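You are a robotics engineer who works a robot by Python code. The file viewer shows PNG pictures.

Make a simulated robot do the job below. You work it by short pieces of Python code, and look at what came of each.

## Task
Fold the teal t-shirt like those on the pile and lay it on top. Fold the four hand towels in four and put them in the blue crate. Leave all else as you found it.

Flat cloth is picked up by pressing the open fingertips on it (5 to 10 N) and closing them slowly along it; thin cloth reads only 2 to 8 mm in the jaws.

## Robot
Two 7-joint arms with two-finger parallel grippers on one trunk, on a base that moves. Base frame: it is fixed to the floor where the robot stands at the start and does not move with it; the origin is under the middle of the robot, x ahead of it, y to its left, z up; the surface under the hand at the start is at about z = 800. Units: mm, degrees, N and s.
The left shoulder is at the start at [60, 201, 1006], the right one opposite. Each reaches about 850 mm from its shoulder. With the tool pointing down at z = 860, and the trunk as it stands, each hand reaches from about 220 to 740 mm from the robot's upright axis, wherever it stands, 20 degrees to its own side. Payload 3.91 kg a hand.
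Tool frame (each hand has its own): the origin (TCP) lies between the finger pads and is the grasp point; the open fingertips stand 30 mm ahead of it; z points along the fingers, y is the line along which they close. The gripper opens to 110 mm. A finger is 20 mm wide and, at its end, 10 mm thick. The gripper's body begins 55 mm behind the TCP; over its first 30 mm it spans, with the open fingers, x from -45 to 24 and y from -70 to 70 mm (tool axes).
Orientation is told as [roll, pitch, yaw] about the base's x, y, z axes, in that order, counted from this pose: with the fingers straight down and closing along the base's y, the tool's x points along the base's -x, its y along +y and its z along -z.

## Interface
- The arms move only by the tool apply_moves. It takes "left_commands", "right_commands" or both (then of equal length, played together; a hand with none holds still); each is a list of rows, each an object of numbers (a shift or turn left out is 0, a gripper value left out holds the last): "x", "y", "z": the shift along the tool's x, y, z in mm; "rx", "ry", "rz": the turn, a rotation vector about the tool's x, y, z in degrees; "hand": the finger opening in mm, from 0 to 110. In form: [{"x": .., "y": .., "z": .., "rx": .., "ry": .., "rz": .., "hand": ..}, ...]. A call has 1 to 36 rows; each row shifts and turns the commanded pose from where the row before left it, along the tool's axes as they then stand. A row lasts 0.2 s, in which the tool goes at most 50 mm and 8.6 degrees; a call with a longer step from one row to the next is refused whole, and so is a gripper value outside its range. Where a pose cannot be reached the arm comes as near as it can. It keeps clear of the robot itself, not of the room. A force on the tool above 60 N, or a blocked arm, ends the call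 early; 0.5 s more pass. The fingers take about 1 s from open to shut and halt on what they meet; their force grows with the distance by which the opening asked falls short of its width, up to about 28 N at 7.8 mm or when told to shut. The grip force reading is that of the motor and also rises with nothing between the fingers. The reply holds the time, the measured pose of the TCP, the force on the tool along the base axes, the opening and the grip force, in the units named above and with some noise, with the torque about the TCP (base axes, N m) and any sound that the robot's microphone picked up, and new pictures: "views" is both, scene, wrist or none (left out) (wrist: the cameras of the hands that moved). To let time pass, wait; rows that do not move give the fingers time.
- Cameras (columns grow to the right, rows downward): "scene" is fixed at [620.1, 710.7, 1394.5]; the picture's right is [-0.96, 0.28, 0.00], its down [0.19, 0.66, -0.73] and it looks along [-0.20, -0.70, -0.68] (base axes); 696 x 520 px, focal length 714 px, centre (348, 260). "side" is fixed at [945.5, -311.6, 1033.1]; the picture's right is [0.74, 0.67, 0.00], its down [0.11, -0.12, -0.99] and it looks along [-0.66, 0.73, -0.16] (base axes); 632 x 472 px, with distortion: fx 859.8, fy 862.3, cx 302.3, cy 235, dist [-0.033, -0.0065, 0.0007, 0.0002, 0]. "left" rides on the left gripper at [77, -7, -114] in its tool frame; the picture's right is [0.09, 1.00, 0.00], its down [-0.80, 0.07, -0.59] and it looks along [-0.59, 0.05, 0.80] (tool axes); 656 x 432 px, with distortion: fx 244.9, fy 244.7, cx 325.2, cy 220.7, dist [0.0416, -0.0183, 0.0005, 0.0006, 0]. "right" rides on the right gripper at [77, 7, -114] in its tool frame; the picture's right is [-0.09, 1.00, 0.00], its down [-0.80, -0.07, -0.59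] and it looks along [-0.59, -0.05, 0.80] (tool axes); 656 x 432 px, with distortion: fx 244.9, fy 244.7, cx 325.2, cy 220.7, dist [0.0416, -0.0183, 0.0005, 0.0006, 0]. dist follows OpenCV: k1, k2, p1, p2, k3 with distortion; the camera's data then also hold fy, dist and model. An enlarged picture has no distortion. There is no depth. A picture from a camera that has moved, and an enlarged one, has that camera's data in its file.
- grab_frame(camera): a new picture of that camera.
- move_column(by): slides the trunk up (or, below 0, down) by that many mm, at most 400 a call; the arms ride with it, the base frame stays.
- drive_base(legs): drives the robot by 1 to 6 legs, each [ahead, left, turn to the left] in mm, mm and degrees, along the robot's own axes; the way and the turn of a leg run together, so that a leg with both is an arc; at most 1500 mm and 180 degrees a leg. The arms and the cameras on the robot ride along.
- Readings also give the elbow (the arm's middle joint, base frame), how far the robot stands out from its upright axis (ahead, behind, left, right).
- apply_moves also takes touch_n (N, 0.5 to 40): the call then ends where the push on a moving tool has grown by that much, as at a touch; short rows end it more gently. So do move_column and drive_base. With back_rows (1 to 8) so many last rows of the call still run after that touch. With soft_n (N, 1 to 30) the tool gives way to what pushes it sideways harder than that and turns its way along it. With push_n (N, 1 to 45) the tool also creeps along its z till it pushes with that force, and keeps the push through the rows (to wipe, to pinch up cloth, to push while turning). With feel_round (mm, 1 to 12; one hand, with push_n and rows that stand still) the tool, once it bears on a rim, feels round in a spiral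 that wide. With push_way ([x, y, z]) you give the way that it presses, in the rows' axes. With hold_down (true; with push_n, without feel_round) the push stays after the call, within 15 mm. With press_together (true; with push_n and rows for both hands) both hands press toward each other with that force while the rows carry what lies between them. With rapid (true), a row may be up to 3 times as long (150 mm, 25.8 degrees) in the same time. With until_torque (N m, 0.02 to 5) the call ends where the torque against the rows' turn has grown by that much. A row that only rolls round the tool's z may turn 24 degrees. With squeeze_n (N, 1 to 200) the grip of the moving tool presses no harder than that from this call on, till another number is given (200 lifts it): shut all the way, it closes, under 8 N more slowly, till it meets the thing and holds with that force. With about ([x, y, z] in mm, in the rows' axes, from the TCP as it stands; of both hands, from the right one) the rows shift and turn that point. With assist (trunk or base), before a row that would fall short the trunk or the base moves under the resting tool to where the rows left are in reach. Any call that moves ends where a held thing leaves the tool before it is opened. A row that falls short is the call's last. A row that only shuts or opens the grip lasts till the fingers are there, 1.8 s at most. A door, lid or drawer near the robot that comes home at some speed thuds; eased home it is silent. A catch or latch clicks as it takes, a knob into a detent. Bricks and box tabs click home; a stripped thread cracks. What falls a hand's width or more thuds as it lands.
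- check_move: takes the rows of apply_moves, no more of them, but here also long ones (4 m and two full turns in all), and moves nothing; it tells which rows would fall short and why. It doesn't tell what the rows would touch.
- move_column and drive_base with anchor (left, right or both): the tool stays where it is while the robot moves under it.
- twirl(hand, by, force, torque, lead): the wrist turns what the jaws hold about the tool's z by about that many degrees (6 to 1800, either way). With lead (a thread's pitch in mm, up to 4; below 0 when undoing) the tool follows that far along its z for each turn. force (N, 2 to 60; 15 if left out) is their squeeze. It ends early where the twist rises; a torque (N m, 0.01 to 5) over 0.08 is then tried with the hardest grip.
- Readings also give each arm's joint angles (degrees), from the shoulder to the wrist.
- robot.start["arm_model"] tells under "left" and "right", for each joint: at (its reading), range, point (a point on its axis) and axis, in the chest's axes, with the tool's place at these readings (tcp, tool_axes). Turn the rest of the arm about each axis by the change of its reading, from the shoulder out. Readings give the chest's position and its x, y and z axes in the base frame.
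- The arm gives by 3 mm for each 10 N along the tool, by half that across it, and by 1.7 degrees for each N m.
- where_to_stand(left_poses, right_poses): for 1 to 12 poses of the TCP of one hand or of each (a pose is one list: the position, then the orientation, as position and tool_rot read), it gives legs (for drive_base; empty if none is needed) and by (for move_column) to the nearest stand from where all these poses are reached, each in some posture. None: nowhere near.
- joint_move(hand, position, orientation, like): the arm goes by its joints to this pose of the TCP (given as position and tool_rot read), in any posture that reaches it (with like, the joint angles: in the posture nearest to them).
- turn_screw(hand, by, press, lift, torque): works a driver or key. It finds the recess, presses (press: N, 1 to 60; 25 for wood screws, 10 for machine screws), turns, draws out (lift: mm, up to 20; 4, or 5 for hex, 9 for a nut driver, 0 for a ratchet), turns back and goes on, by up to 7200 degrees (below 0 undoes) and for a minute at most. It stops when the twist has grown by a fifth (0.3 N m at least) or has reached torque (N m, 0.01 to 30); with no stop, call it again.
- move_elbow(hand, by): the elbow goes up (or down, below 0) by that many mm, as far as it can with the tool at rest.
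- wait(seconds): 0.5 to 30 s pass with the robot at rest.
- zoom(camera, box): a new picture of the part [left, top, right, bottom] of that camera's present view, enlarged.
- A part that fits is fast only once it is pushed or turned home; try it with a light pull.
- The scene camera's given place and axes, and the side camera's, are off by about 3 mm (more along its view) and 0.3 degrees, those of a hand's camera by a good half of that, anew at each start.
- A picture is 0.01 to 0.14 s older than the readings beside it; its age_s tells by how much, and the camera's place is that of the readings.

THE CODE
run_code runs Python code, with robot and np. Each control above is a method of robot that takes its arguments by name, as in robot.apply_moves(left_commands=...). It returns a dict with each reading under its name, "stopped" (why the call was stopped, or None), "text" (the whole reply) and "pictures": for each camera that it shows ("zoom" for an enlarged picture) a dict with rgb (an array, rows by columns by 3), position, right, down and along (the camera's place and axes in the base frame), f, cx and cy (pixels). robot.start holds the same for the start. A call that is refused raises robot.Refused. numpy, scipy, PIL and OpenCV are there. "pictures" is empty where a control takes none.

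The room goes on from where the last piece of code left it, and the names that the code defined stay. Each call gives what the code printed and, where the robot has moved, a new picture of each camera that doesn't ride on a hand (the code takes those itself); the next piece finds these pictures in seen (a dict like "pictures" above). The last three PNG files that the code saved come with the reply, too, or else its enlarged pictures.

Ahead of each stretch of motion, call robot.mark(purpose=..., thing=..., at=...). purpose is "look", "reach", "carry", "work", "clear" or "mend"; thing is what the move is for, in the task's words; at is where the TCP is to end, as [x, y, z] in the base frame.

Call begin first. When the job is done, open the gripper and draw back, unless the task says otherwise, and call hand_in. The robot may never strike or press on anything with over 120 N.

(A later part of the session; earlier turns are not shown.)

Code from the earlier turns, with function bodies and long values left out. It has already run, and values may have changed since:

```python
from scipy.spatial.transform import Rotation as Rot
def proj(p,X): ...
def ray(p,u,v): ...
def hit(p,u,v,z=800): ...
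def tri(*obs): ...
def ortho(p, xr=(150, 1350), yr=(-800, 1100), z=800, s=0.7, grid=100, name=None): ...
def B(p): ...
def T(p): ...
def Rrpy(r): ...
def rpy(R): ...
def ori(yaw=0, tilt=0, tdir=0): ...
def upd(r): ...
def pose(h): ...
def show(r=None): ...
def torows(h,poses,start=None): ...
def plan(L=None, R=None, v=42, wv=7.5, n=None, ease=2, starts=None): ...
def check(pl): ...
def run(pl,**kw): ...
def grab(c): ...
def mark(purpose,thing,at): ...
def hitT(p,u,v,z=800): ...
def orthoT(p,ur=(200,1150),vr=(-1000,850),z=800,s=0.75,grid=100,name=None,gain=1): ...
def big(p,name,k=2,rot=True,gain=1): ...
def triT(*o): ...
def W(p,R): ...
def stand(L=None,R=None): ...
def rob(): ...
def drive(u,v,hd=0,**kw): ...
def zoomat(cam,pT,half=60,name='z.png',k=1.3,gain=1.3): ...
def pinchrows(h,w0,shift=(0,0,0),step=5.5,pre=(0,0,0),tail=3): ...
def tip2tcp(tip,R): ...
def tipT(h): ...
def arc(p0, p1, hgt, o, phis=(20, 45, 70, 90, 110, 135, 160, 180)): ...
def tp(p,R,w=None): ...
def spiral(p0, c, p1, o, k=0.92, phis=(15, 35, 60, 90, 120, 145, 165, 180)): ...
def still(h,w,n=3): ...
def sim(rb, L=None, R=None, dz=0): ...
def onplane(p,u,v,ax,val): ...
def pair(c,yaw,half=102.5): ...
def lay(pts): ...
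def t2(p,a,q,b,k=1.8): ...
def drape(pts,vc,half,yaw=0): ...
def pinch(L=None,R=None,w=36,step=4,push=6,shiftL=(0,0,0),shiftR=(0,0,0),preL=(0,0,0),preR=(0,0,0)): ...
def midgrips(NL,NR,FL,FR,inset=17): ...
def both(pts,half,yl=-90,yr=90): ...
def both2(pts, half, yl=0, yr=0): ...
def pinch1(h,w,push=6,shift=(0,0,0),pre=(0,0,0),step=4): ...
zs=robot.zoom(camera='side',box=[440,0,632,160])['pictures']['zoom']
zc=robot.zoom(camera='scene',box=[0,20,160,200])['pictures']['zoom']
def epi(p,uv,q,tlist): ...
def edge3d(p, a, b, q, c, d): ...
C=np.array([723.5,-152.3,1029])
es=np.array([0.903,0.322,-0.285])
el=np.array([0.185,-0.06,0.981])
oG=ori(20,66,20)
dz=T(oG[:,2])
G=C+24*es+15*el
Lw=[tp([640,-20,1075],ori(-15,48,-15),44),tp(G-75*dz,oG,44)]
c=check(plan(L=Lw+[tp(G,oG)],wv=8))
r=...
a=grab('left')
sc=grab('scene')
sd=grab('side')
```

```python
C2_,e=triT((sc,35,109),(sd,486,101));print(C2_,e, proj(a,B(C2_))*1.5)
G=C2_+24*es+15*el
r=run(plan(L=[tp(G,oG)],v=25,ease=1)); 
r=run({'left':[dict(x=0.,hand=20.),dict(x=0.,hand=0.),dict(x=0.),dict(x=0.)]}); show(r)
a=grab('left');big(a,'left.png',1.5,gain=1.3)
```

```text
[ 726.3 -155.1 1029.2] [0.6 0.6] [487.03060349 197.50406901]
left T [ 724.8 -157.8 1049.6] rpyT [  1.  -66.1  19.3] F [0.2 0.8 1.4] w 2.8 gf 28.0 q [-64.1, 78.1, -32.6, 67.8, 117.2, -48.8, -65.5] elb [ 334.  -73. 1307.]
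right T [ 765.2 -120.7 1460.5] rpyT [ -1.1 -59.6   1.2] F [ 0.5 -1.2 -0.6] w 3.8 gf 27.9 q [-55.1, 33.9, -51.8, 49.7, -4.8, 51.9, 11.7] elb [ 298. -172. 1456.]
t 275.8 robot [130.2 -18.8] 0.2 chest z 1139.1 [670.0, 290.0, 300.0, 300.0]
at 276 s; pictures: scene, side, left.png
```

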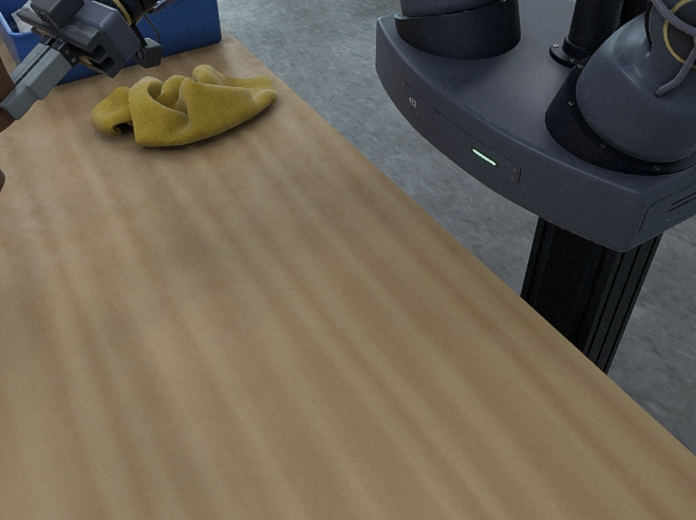

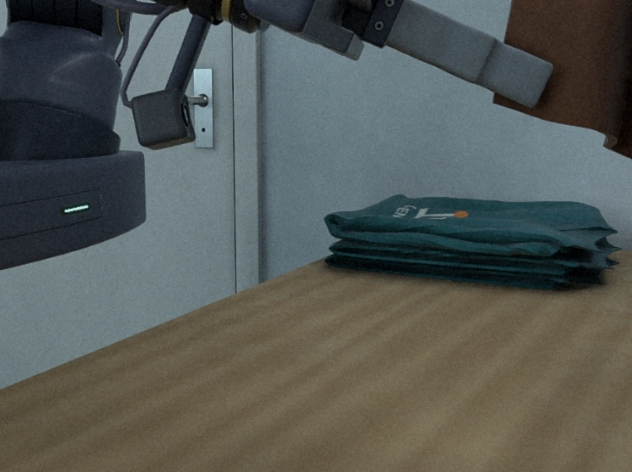

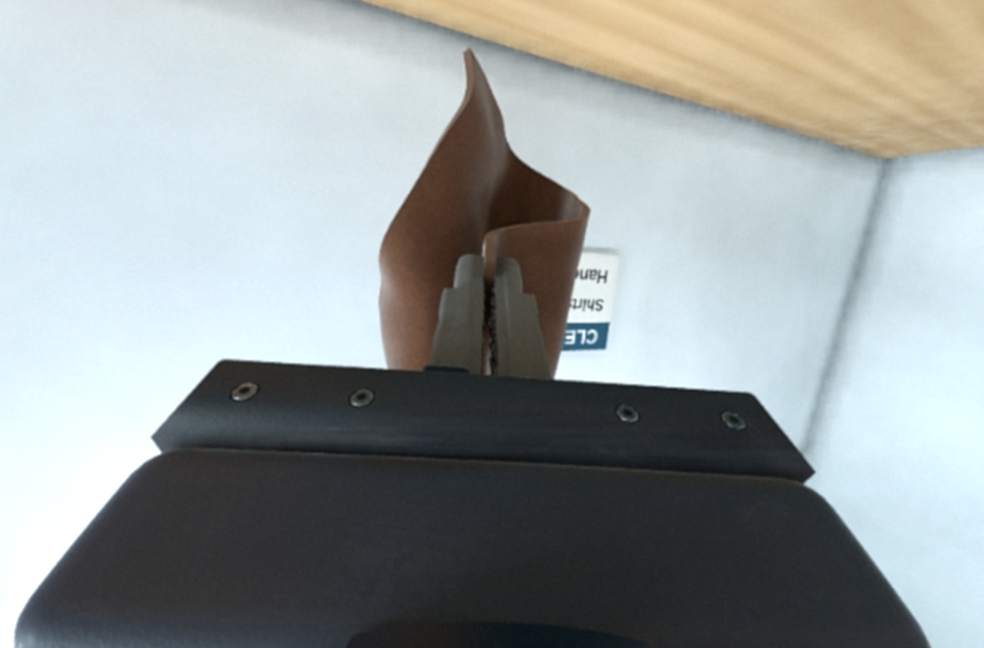

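```python
def slerp(A,Bm,f): return A@Rot.from_rotvec(f*Rot.from_matrix(A.T@Bm).as_rotvec()).as_matrix()
def spread(cen,span,oL1,oR1,n=4,sag=12):
    l0,r0=tipT('left'),tipT('right');oL0=pose('left')[1];oR0=pose('right')[1]
    c0=(l0+r0)/2;d0=(l0-r0);s0=np.linalg.norm(d0);d0/=s0;d1=np.array([0,1.,0]);om=np.arccos(d0@d1);Lw=[];Rw=[]
    for i in range(1,n+1):
        f=i/n;d=(np.sin((1-f)*om)*d0+np.sin(f*om)*d1)/np.sin(om);s=min(s0,span)-sag*2 if i<n else span;c=c0+(np.array(cen)-c0)*f
        Lw.append(tp(c+d*s/2,slerp(oL0,oL1,f)));Rw.append(tp(c-d*s/2,slerp(oR0,oR1,f)))
    return Lw,Rw
Lw,Rw=spread([790,-30,1170],398,ori(-90,35,0),ori(0,38,0))
pl=plan(L=Lw,R=Rw,v=35,wv=7);c=check(pl)
if 'every row' in c['text']:
    mark('work','brown hand towel',Lw[-1][0]); r=run(pl); show(r)
a=grab('left');b=grab('right');big(a,'left.png',1.5,gain=1.3);big(b,'right.png',1.5,gain=1.2)
```

```text
18 rows: every row is in reach
left T [ 773.9  170.8 1193.2] rpyT [ 35.1  -0.2 -90.1] F [-0.1  0.   0.3] w 2.8 gf 27.9 q [-45.5, 44.3, -63.6, 75.1, 29.7, 44.5, -107.4] elb [ 354.  107. 1424.]
right T [ 771.2 -226.7 1194.7] rpyT [ -0.1 -38.    0.2] F [ 0.3 -0.7 -0.3] w 3.8 gf 27.6 q [-35.9, 33.6, -43.3, 79.0, 4.8, 36.4, -3.9] elb [ 341. -214. 1441.]
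t 280.6 robot [130.2 -18.8] 0.2 chest z 1139.0 [670.0, 290.0, 300.0, 300.0]
at 281 s; pictures: scene, side, left.png, right.png
```

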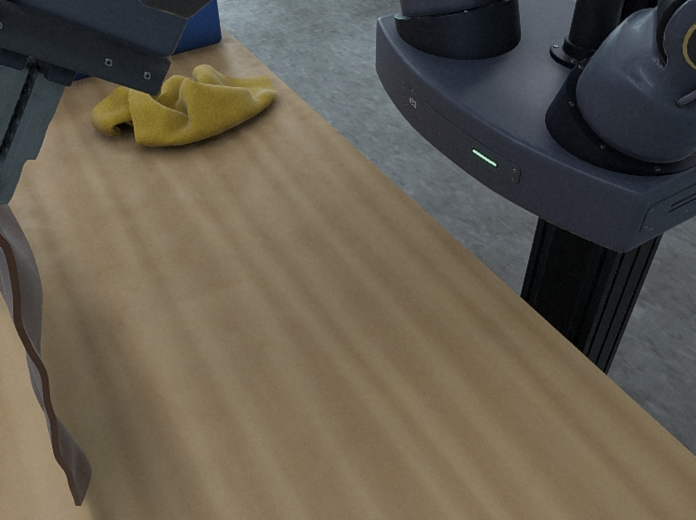

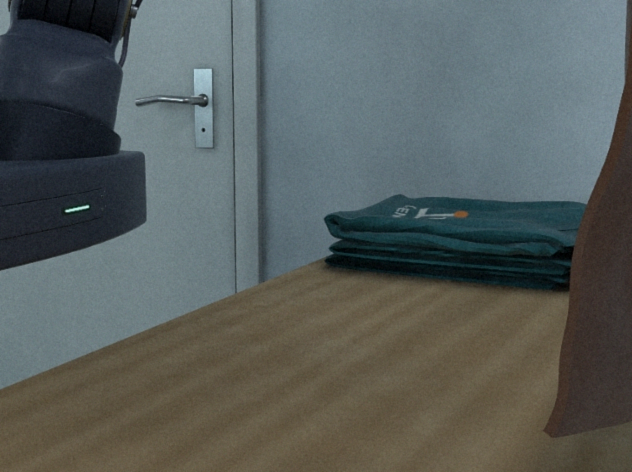

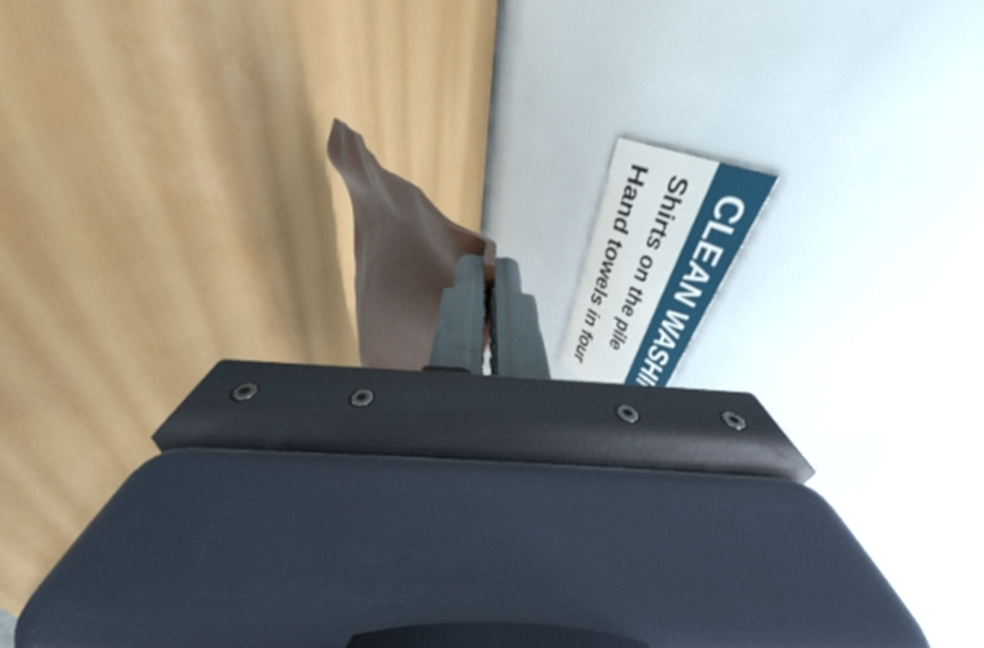

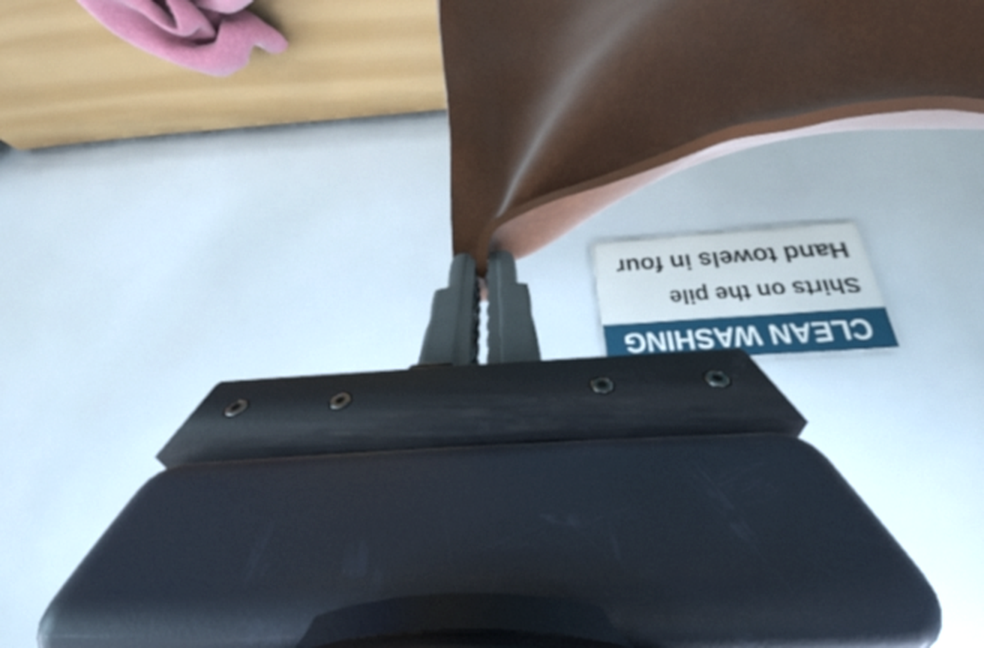

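```python
def drape2(pts,vc,half,yl,yr):
    Lw=[];Rw=[]
    for u,z,t in pts:
        Lw.append(tp([u,vc+half,z],ori(yl,t,0)));Rw.append(tp([u,vc-half,z],ori(yr,t,0)))
    return Lw,Rw
Lw,Rw=drape2([(825,1115,36),(800,1068,34),(745,1040,28),(650,970,18),(550,880,9),(482,820,4)],-30,200,-90,0)
pl=plan(L=Lw,R=Rw,v=34);c=check(pl)
if 'every row' in c['text']:
    mark('work','brown hand towel',Lw[-1][0]); r=run(pl); show(r)
sc=grab('scene');orthoT(sc,ur=(400,880),vr=(-320,280),s=1.6,grid=50,name='oS.png',z=804,gain=1.3);
```

```text
18 rows: every row is in reach
left T [479.  169.2 850.4] rpyT [  3.9   0.1 -90.2] F [ 0.1 -0.2  0. ] w 2.8 gf 28.4 q [-20.6, 52.0, -26.8, 127.7, 40.8, 0.7, -128.1] elb [ 438.  166. 1367.]
right T [ 480.1 -229.4  849.4] rpyT [ 0.3 -4.   0. ] F [ 0.5 -0.2  0.2] w 3.8 gf 28.0 q [-15.0, 50.1, -26.0, 127.9, 8.4, 0.2, -10.4] elb [ 440. -231. 1366.]
t 288.0 robot [130.2 -18.8] 0.2 chest z 1139.0 [400.0, 290.0, 290.0, 290.0]
at 288 s; pictures: scene, side, oS.png
```

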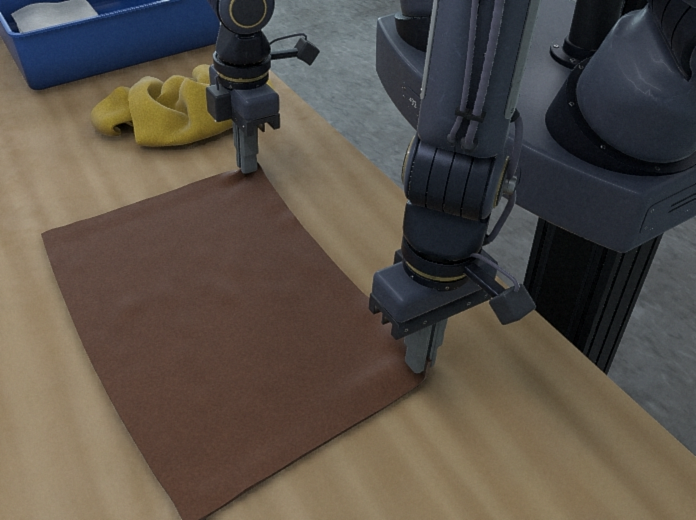

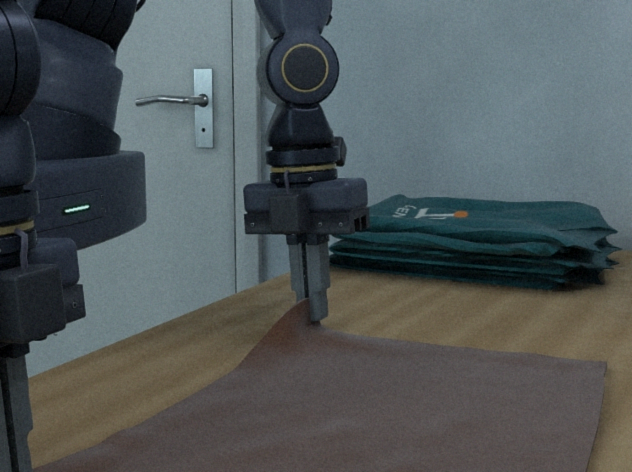

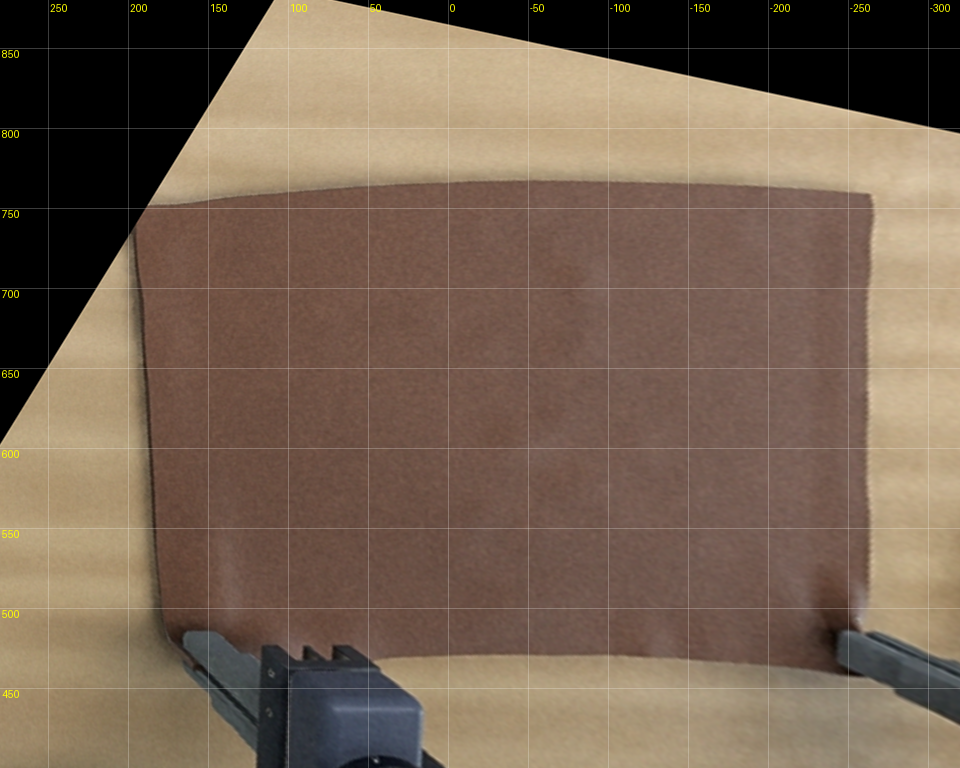

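```python
mark('clear','brown hand towel',[480,170,900])
p0=plan(L=[tp([474,170,822],ori(-90,4,0),26)],R=[tp([480,-238,822],ori(0,4,0),30)],n=2); r=run({h:x+[dict(x=0.)] for h,x in p0.items()})
mark('reach','brown hand towel',[748,-36,930])
pl=plan(L=[tp([470,170,865],ori(-85),36),tp([610,110,925],ori(-45),36),tp([748,-36,900],ori(0),36)],R=[tp([480,-238,865],ori(0),36),tp([484,-150,915],ori(0),36),tp([488,-36,900],ori(0),36)],wv=8.3);c=check(pl)
if 'every row' in c['text']: r=run(pl); show(r)
sc=grab('scene');a=grab('left');b=grab('right')
for p,n in[(sc,'oS.png'),(a,'oL.png'),(b,'oR.png')]: orthoT(p,ur=(400,850),vr=(-320,250),s=1.8,grid=50,name=n,z=804,gain=1.3)
```

```text
14 rows: every row is in reach
left T [747.5 -37.8 928.8] rpyT [-0.1  0.2 -0.5] F [-0.1 -0.2 -0.2] w 36.0 gf 0.0 q [-34.0, 80.4, -38.7, 45.8, 21.6, 67.2, 12.3] elb [ 465.   28. 1256.]
right T [488.5 -36.3 929.9] rpyT [ 0.1  0.1 -0.4] F [ 0.4 -0.1  0.1] w 35.7 gf 0.1 q [-56.3, 52.9, -32.6, 115.2, 18.1, 29.4, 16.6] elb [ 339.  -80. 1408.]
t 293.9 robot [130.2 -18.8] 0.2 chest z 1139.2 [660.0, 290.0, 300.0, 300.0]
at 294 s; pictures: scene, side, oS.png, oL.png, oR.png
```

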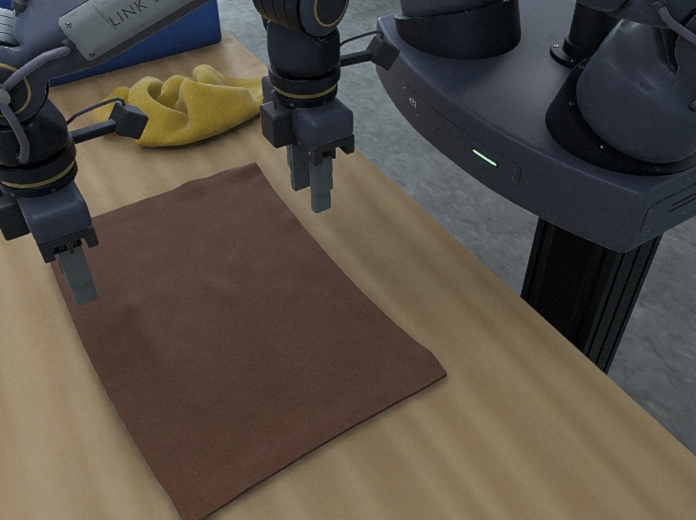

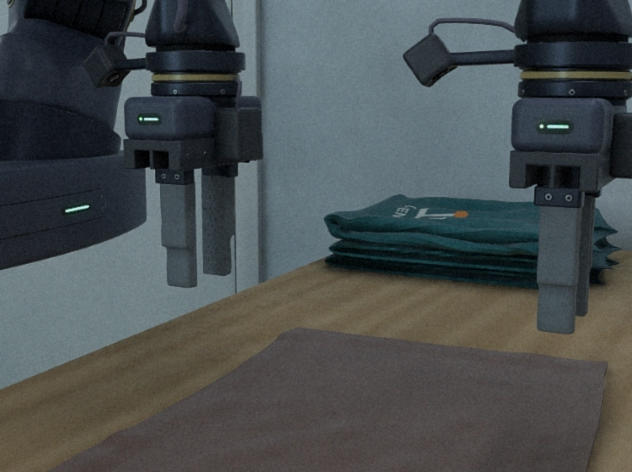

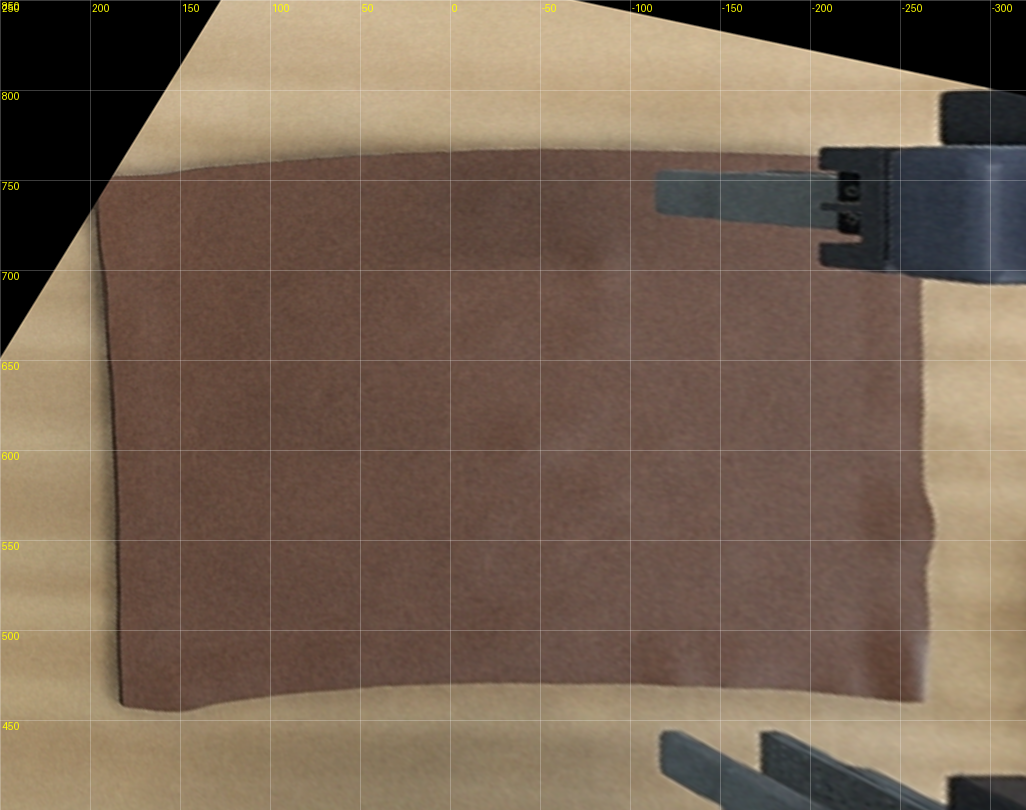

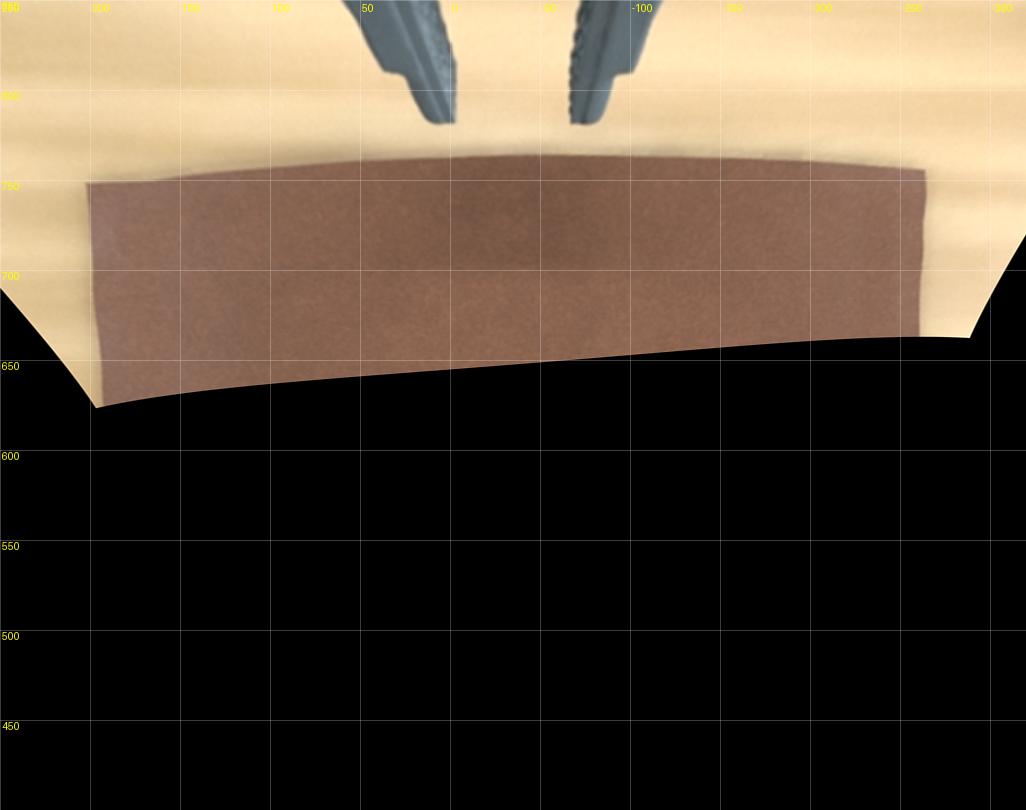

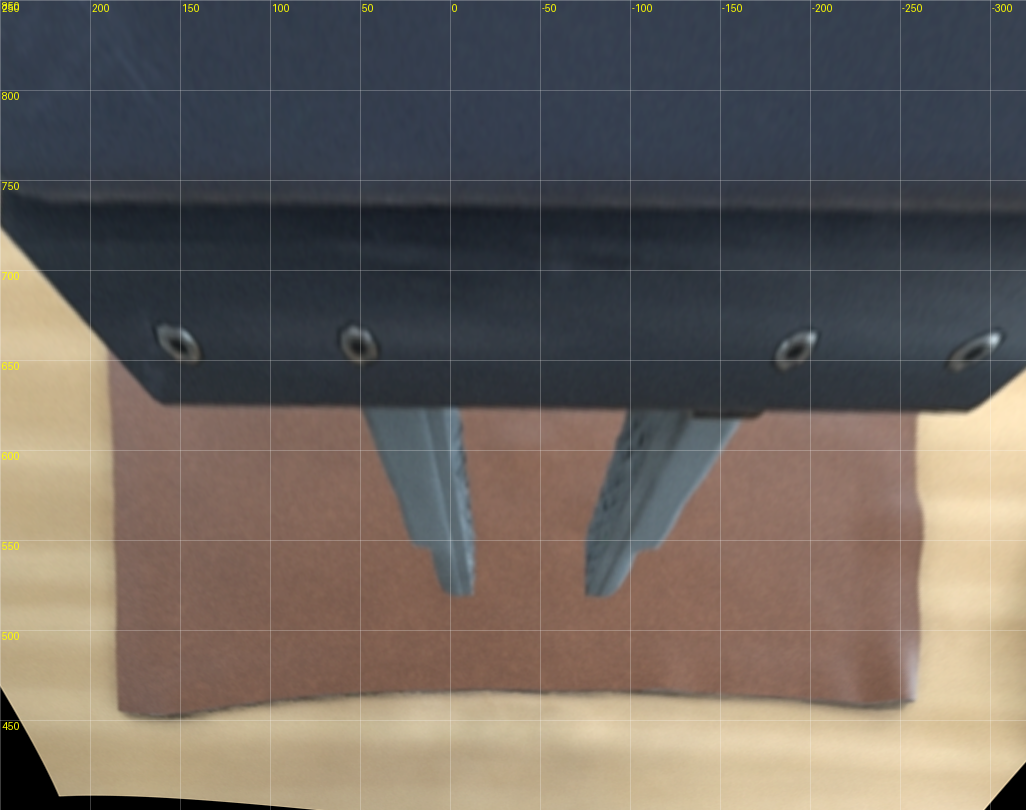

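```python
import inspect
print(tipT('left'),tipT('right'),rob())
p=grab('scene'); big(p,'s.png',2)
```

```text
[747.4059862  -37.81343404 898.80022846] [488.44042264 -36.27371117 899.90009139] (np.float64(130.16957057933504), np.float64(-18.843908702589147), 0.1999999999999993)
at 294 s; pictures: s.png
```

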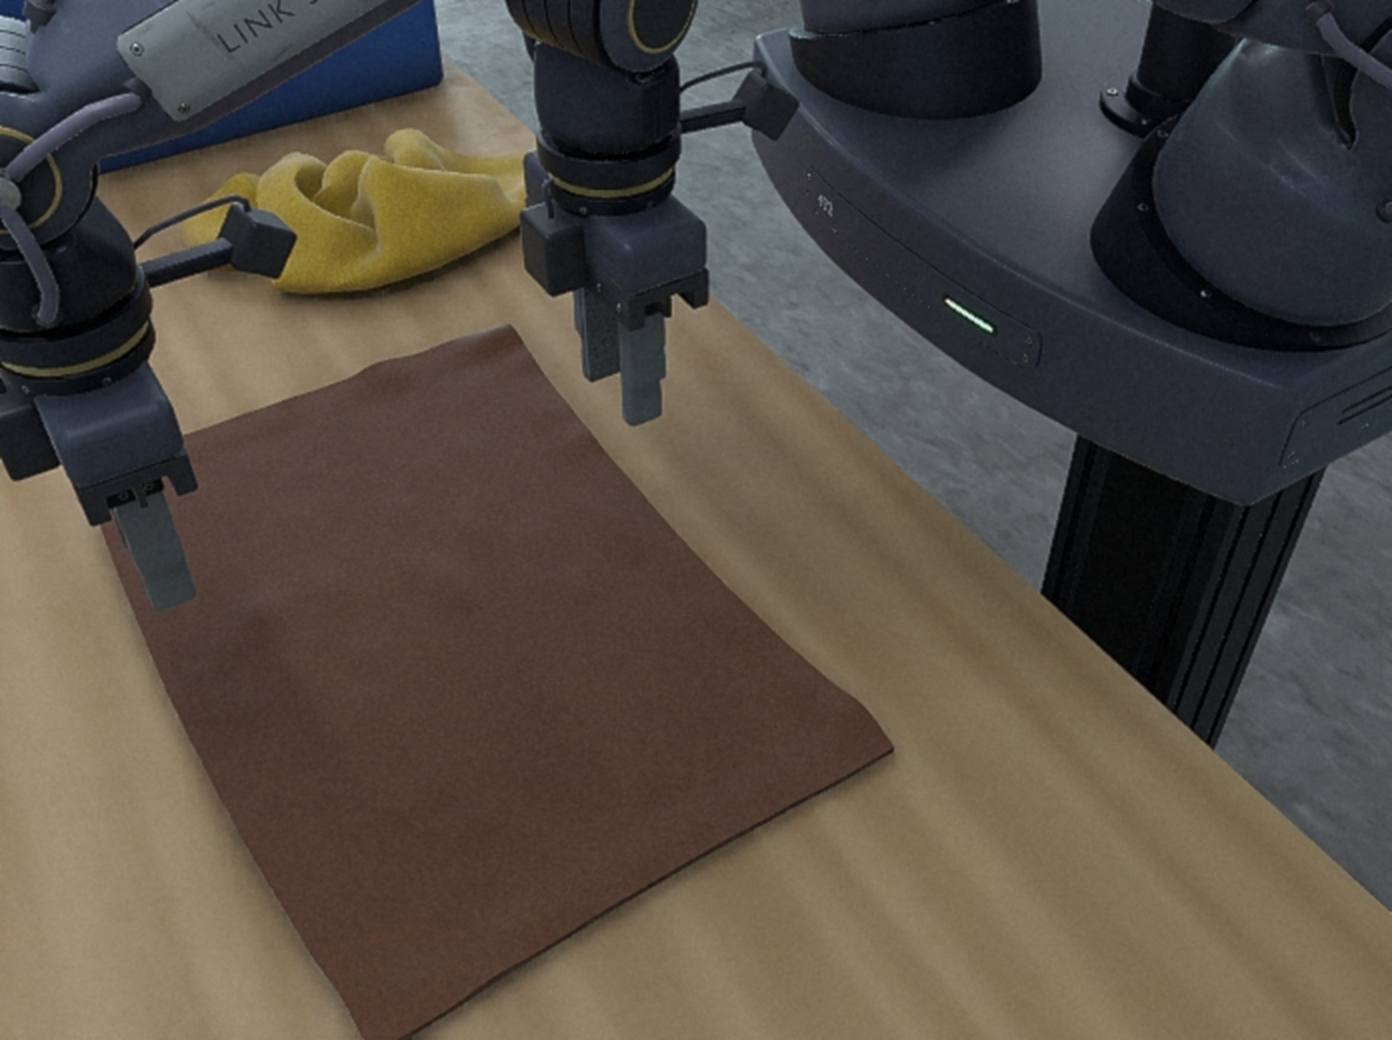

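```python
Lp=[747,-34,811];Rp=[485,-39,811]
cen=(np.array(Lp)+Rp)/2
def inl(pts,half=131,ya=0):
    Lw=[];Rw=[]
    for v,z,t in pts:
        c=np.array([cen[0],v,z]); a,b=pair(c,ya,half)
        Lw.append(tp(a,ori(ya,t,ya+90)));Rw.append(tp(b,ori(ya,t,ya+90)))
    return Lw,Rw
v0=50
pts=[(-30,900,0),(10,1000,0),(v0,1050,8),(v0,1018,14),(v0-30,995,18),(v0-85,965,20),(v0-165,905,20),(v0-225,848,18),(v0-255,819,15)]
Lw,Rw=inl(pts)
c=check(plan(L=[tp(Lp,ori(0))]+Lw,R=[tp(Rp,ori(0))]+Rw)); show()
```

```text
20 rows: left hand would fall short: row 15, 16, 17, 18, 19 (row 15: joint 4 at its end (1 is at the shoulder); short by 16.0 mm and 0.0 degrees; no clear posture reaches the last pose from here; it does with the base 141.0 mm ahead and -141.0 to the left and the trunk moved by -150.0; with assist the robot looks for a place from which the rows are in reach)
left T [747.5 -37.8 928.8] rpyT [-0.1  0.2 -0.5] F [-0.1 -0.2 -0.2] w 36.0 gf 0.0 q [-34.0, 80.4, -38.7, 45.8, 21.6, 67.2, 12.3] elb [ 465.   28. 1256.]
right T [488.5 -36.3 929.9] rpyT [ 0.1  0.1 -0.4] F [ 0.4 -0.1  0.1] w 35.7 gf 0.1 q [-56.3, 52.9, -32.6, 115.2, 18.1, 29.4, 16.6] elb [ 339.  -80. 1408.]
t 293.9 robot [130.2 -18.8] 0.2 chest z 1139.2 [660.0, 290.0, 300.0, 300.0]
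at 294 s; pictures: scene, side
```

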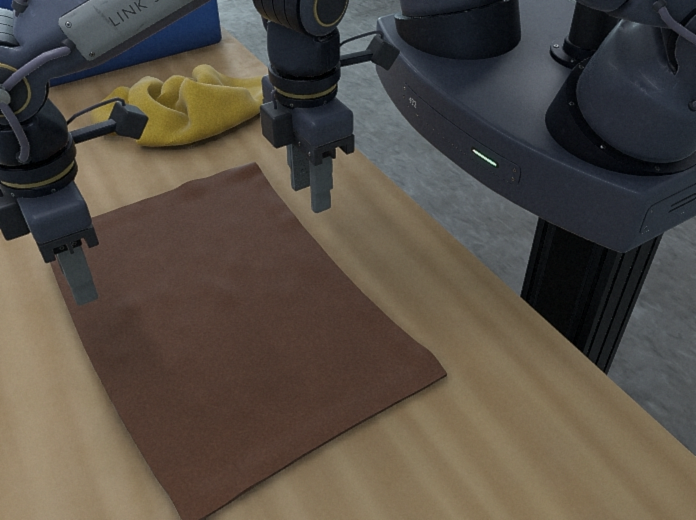

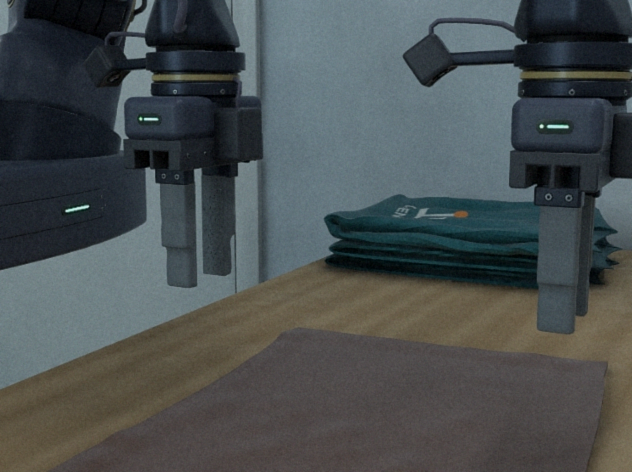

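```python
def path(v0,s,T_=20):
    # s=-1: travel to -v
    return [(-36+(v0+36)*0.1,900,0),(-36+(v0+36)*0.6,1000,0),(v0,1050,-s*T_*0.4),(v0,1018,-s*T_*.7),(v0+s*30,995,-s*T_*.9),(v0+s*85,965,-s*T_),(v0+s*165,905,-s*T_),(v0+s*225,848,-s*T_),(v0+s*255,819,-s*T_*.8)]
for v0,s,T_ in [(110,-1,15),(140,-1,20),(-120,1,20),(-80,1,20),(-150,1,20)]:
    Lw,Rw=inl(path(v0,s,T_)); print(v0,s,T_)
    c=check(plan(L=[tp(Lp,ori(0))]+Lw,R=[tp(Rp,ori(0))]+Rw))
```

```text
110 -1 15
20 rows: left hand would fall short: row 18, 19, 20 (row 18: joint 4 at its end (1 is at the shoulder); short by 32.0 mm and 0.0 degrees; no clear posture reaches the last pose from here; it does with the base 71.0 mm ahead and -71.0 to the left; it does with the tool turned by [-15.0, -26.0, -4.0] degrees about the base axes; with assist the robot looks for a place from which the rows are in reach)
140 -1 20
21 rows: left hand would fall short: row 19, 20 (row 19: joint 4 at its end (1 is at the shoulder); short by 21.0 mm and 0.0 degrees; no clear posture reaches the last pose from here; it does with the base 71.0 mm ahead and -71.0 to the left; it does with the tool turned by [-15.0, -25.0, -6.0] degrees about the base axes; with assist the robot looks for a place from which the rows are in reach)
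-120 1 20
20 rows: every row is in reach
-80 1 20
19 rows: every row is in reach
-150 1 20
20 rows: every row is in reach
at 294 s; pictures: scene, side
```

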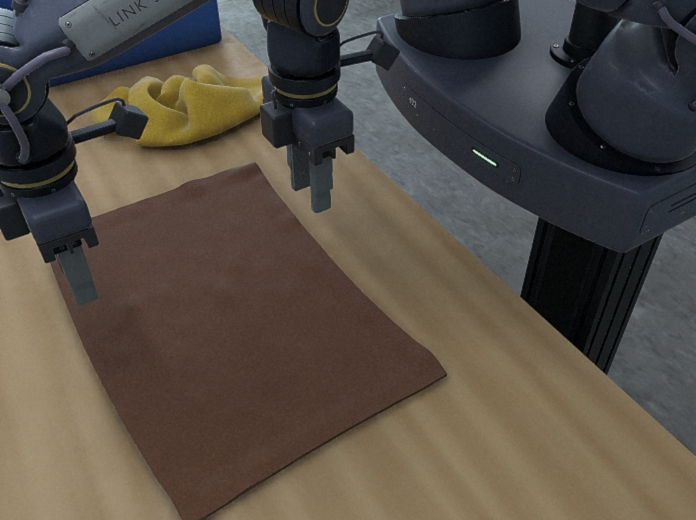

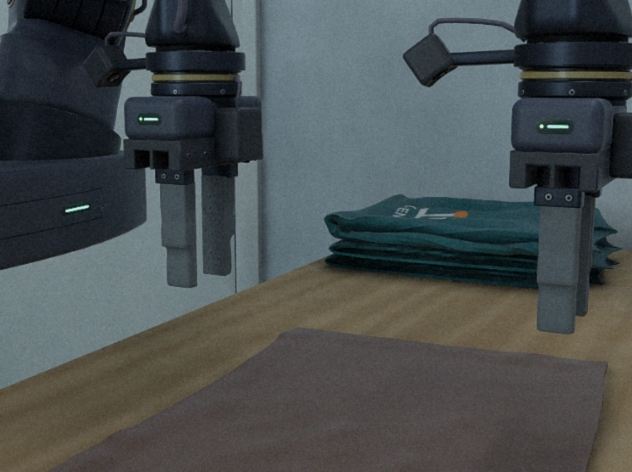

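```python
mark('reach','brown hand towel',[747,-34,841])
r=run(plan(L=[tp(Lp,ori(0),36)],R=[tp(Rp,ori(0),36)],v=30))
mark('work','brown hand towel',[747,-34,834])
r=pinch(True,True,w=36,push=6,preL=(0,0,-4),preR=(0,0,-4))
```

```text
left T [747.3 -33.6 834.3] rpyT [ 0.1 -0.1  0.4] F [-1.4  1.   5.9] w 4.2 gf 27.5 q [-28.8, 89.2, -33.8, 42.8, 18.2, 59.1, 14.7] elb [ 485.   31. 1200.]
right T [485.1 -38.7 834. ] rpyT [-0.1 -0.1  0.2] F [ 1.1 -0.6  5.3] w 4.5 gf 9.1 q [-46.0, 66.8, -23.9, 113.0, 20.9, 14.6, 13.1] elb [ 405.  -57. 1342.]
t 303.0 robot [130.2 -18.8] 0.2 chest z 1139.6 [670.0, 290.0, 300.0, 300.0]
at 303 s; pictures: scene, side
```

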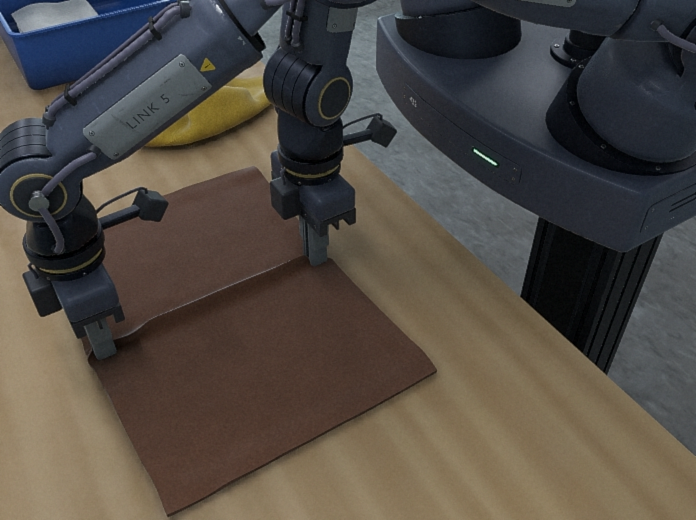

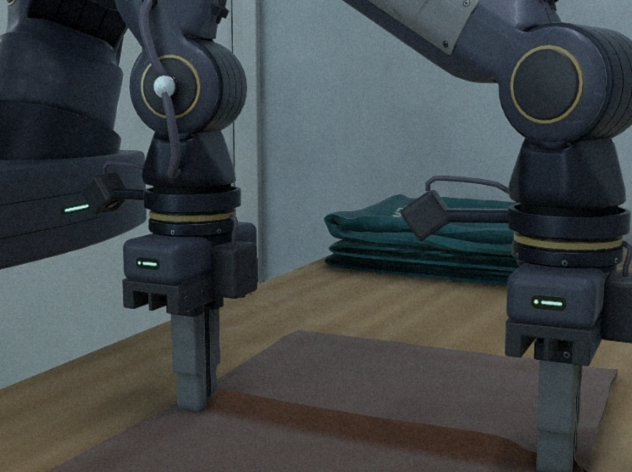

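```python
P=path(-120,1,20)
Lw,Rw=inl(P,half=130)
mark('work','brown hand towel',[747,-120,1080])
r=run(plan(L=Lw[:3],R=Rw[:3],v=36)); show(r)
```

```text
left T [ 745.9 -116.4 1076.3] rpyT [-7.8  0.1 -0.1] F [-0.4  0.1 -0.7] w 4.2 gf 28.8 q [-35.0, 75.6, -30.3, 25.8, 18.2, 86.8, 23.0] elb [ 457.   35. 1282.]
right T [ 485.9 -116.8 1077.1] rpyT [-7.8  0.1  0.1] F [ 0.1  0.2 -0.3] w 4.2 gf 7.9 q [-72.0, 31.4, -52.9, 114.6, -1.5, 56.0, 22.3] elb [ 245. -163. 1467.]
t 305.7 robot [130.2 -18.8] 0.2 chest z 1138.7 [670.0, 290.0, 300.0, 290.0]
at 306 s; pictures: scene, side
```

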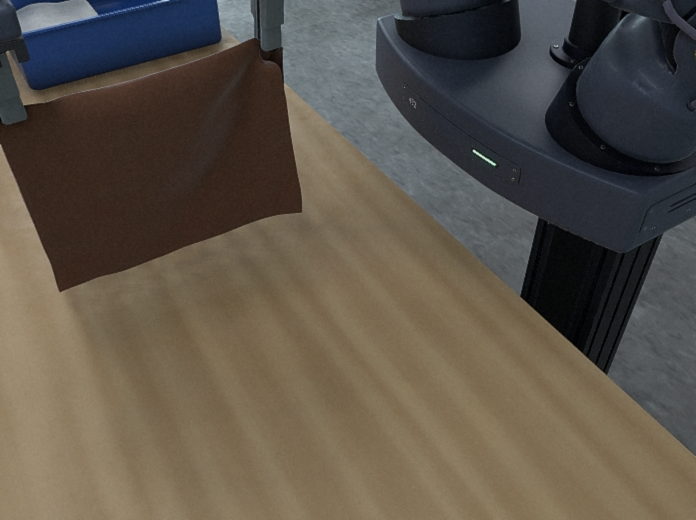

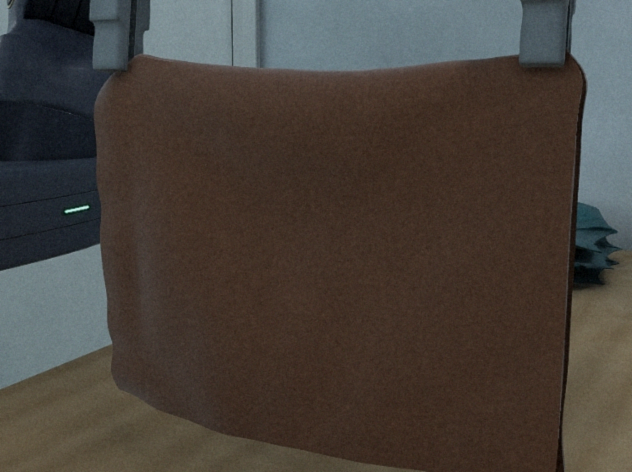

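```python
mark('work','brown hand towel',[747,135,848])
r=run(plan(L=Lw[3:],R=Rw[3:],v=28),squeeze_n=200); show(r)
p=grab('scene'); big(p,'s.png',1.6,gain=1.3)
```

```text
left T [746.  143.  847.2] rpyT [-16.3  -0.2  -0. ] F [-0.2 -0.6 -0.1] w 3.8 gf 28.5 q [0.6, 70.1, -8.6, 60.0, 5.6, 49.7, -7.5] elb [ 506.  226. 1247.]
right T [488.  143.6 847.5] rpyT [-16.1   0.   -0.1] F [0.6 0.  0.5] w 3.8 gf 7.0 q [-69.4, 86.7, -30.6, 73.1, 15.3, 55.6, 46.2] elb [ 307.   69. 1266.]
t 309.9 robot [130.2 -18.8] 0.2 chest z 1139.6 [660.0, 290.0, 300.0, 290.0]
at 310 s; pictures: scene, side, s.png
```

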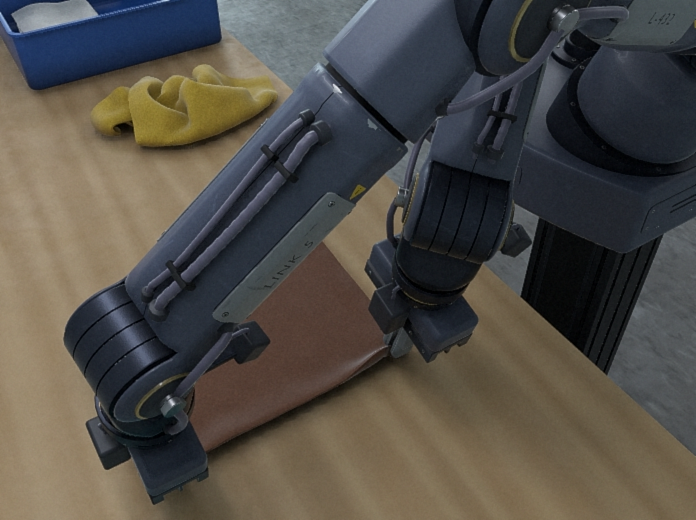

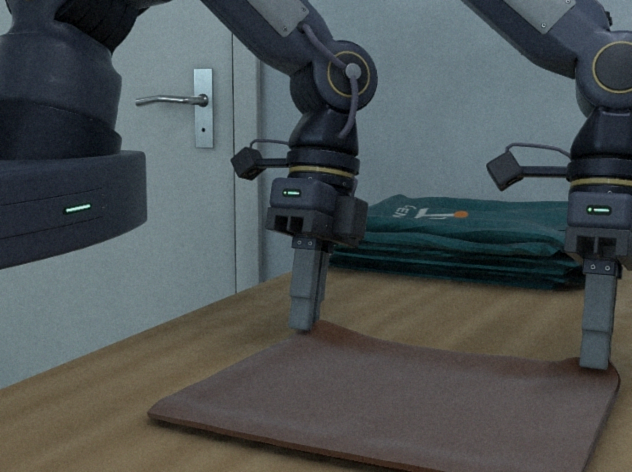

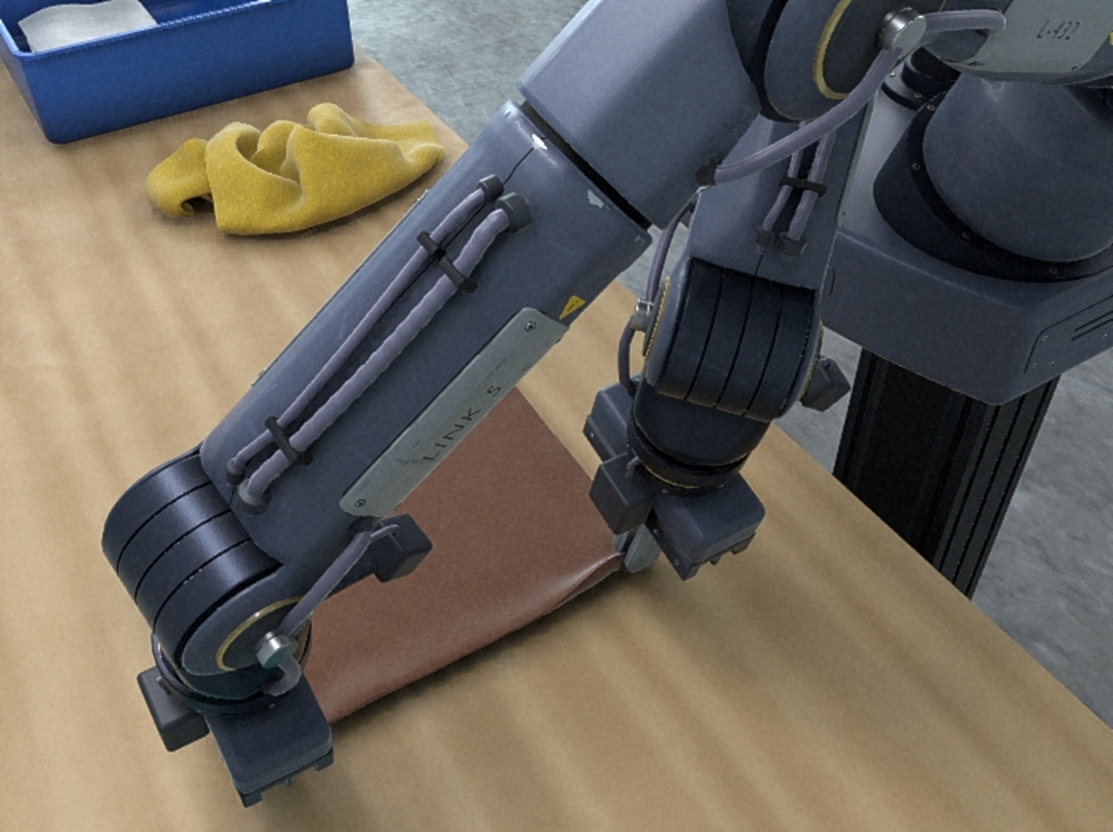

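```python
l0,r0=tipT('left'),tipT('right')
oL=pose('left')[1];oR=pose('right')[1]
L1=[tp(l0+[0,7,0],oL,26)];R1=[tp(r0+[0,7,0],oR,26)]
L2=[tp(l0+[0,20,25],oL,26),tp([735,160,900],ori(-20,8,-90),44),tp([680,150,925],ori(-55),44),tp([616,120,905],ori(-90),44)]
R2=[tp(r0+[0,20,25],oR,26),tp([490,120,900],ori(15,8,-90),44),tp([520,0,925],ori(50),44),tp([616,-66,905],ori(90),44)]
c=check(plan(L=L1+L2,R=R1+R2))
if 'every row' in c['text']:
    mark('clear','brown hand towel',[747,160,870])
    r=run(plan(L=L1,R=R1,n=3))
    mark('reach','brown hand towel',[616,120,935])
    r=run(plan(L=L2,R=R2)); show(r)
    pl_=grab('left');pr_=grab('right');ps_=grab('scene')
    orthoT(pl_,(400,850),(-200,250),z=808,s=1.8,grid=50,name='a.png',gain=1.4)
    orthoT(pr_,(400,850),(-200,250),z=808,s=1.8,grid=50,name='b.png',gain=1.4)
    orthoT(ps_,(400,850),(-200,250),z=808,s=1.8,grid=50,name='c.png',gain=1.4)
```

```text
16 rows: every row is in reach
left T [616.1 119.5 935.1] rpyT [ -0.1   0.1 -90. ] F [-0.1  0.  -0.1] w 44.1 gf 0.0 q [-8.2, 46.6, 0.2, 97.3, -30.2, 43.2, -58.6] elb [ 431.  230. 1369.]
right T [615.6 -66.4 935.4] rpyT [-0.1 -0.3 89.9] F [0.1 0.1 0. ] w 44.1 gf 0.0 q [-26.0, 52.9, -10.5, 92.7, -15.4, 42.3, -58.4] elb [ 432. -179. 1371.]
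t 315.3 robot [130.2 -18.8] 0.2 chest z 1138.7 [540.0, 290.0, 310.0, 290.0]
at 315 s; pictures: scene, side, a.png, b.png, c.png
```

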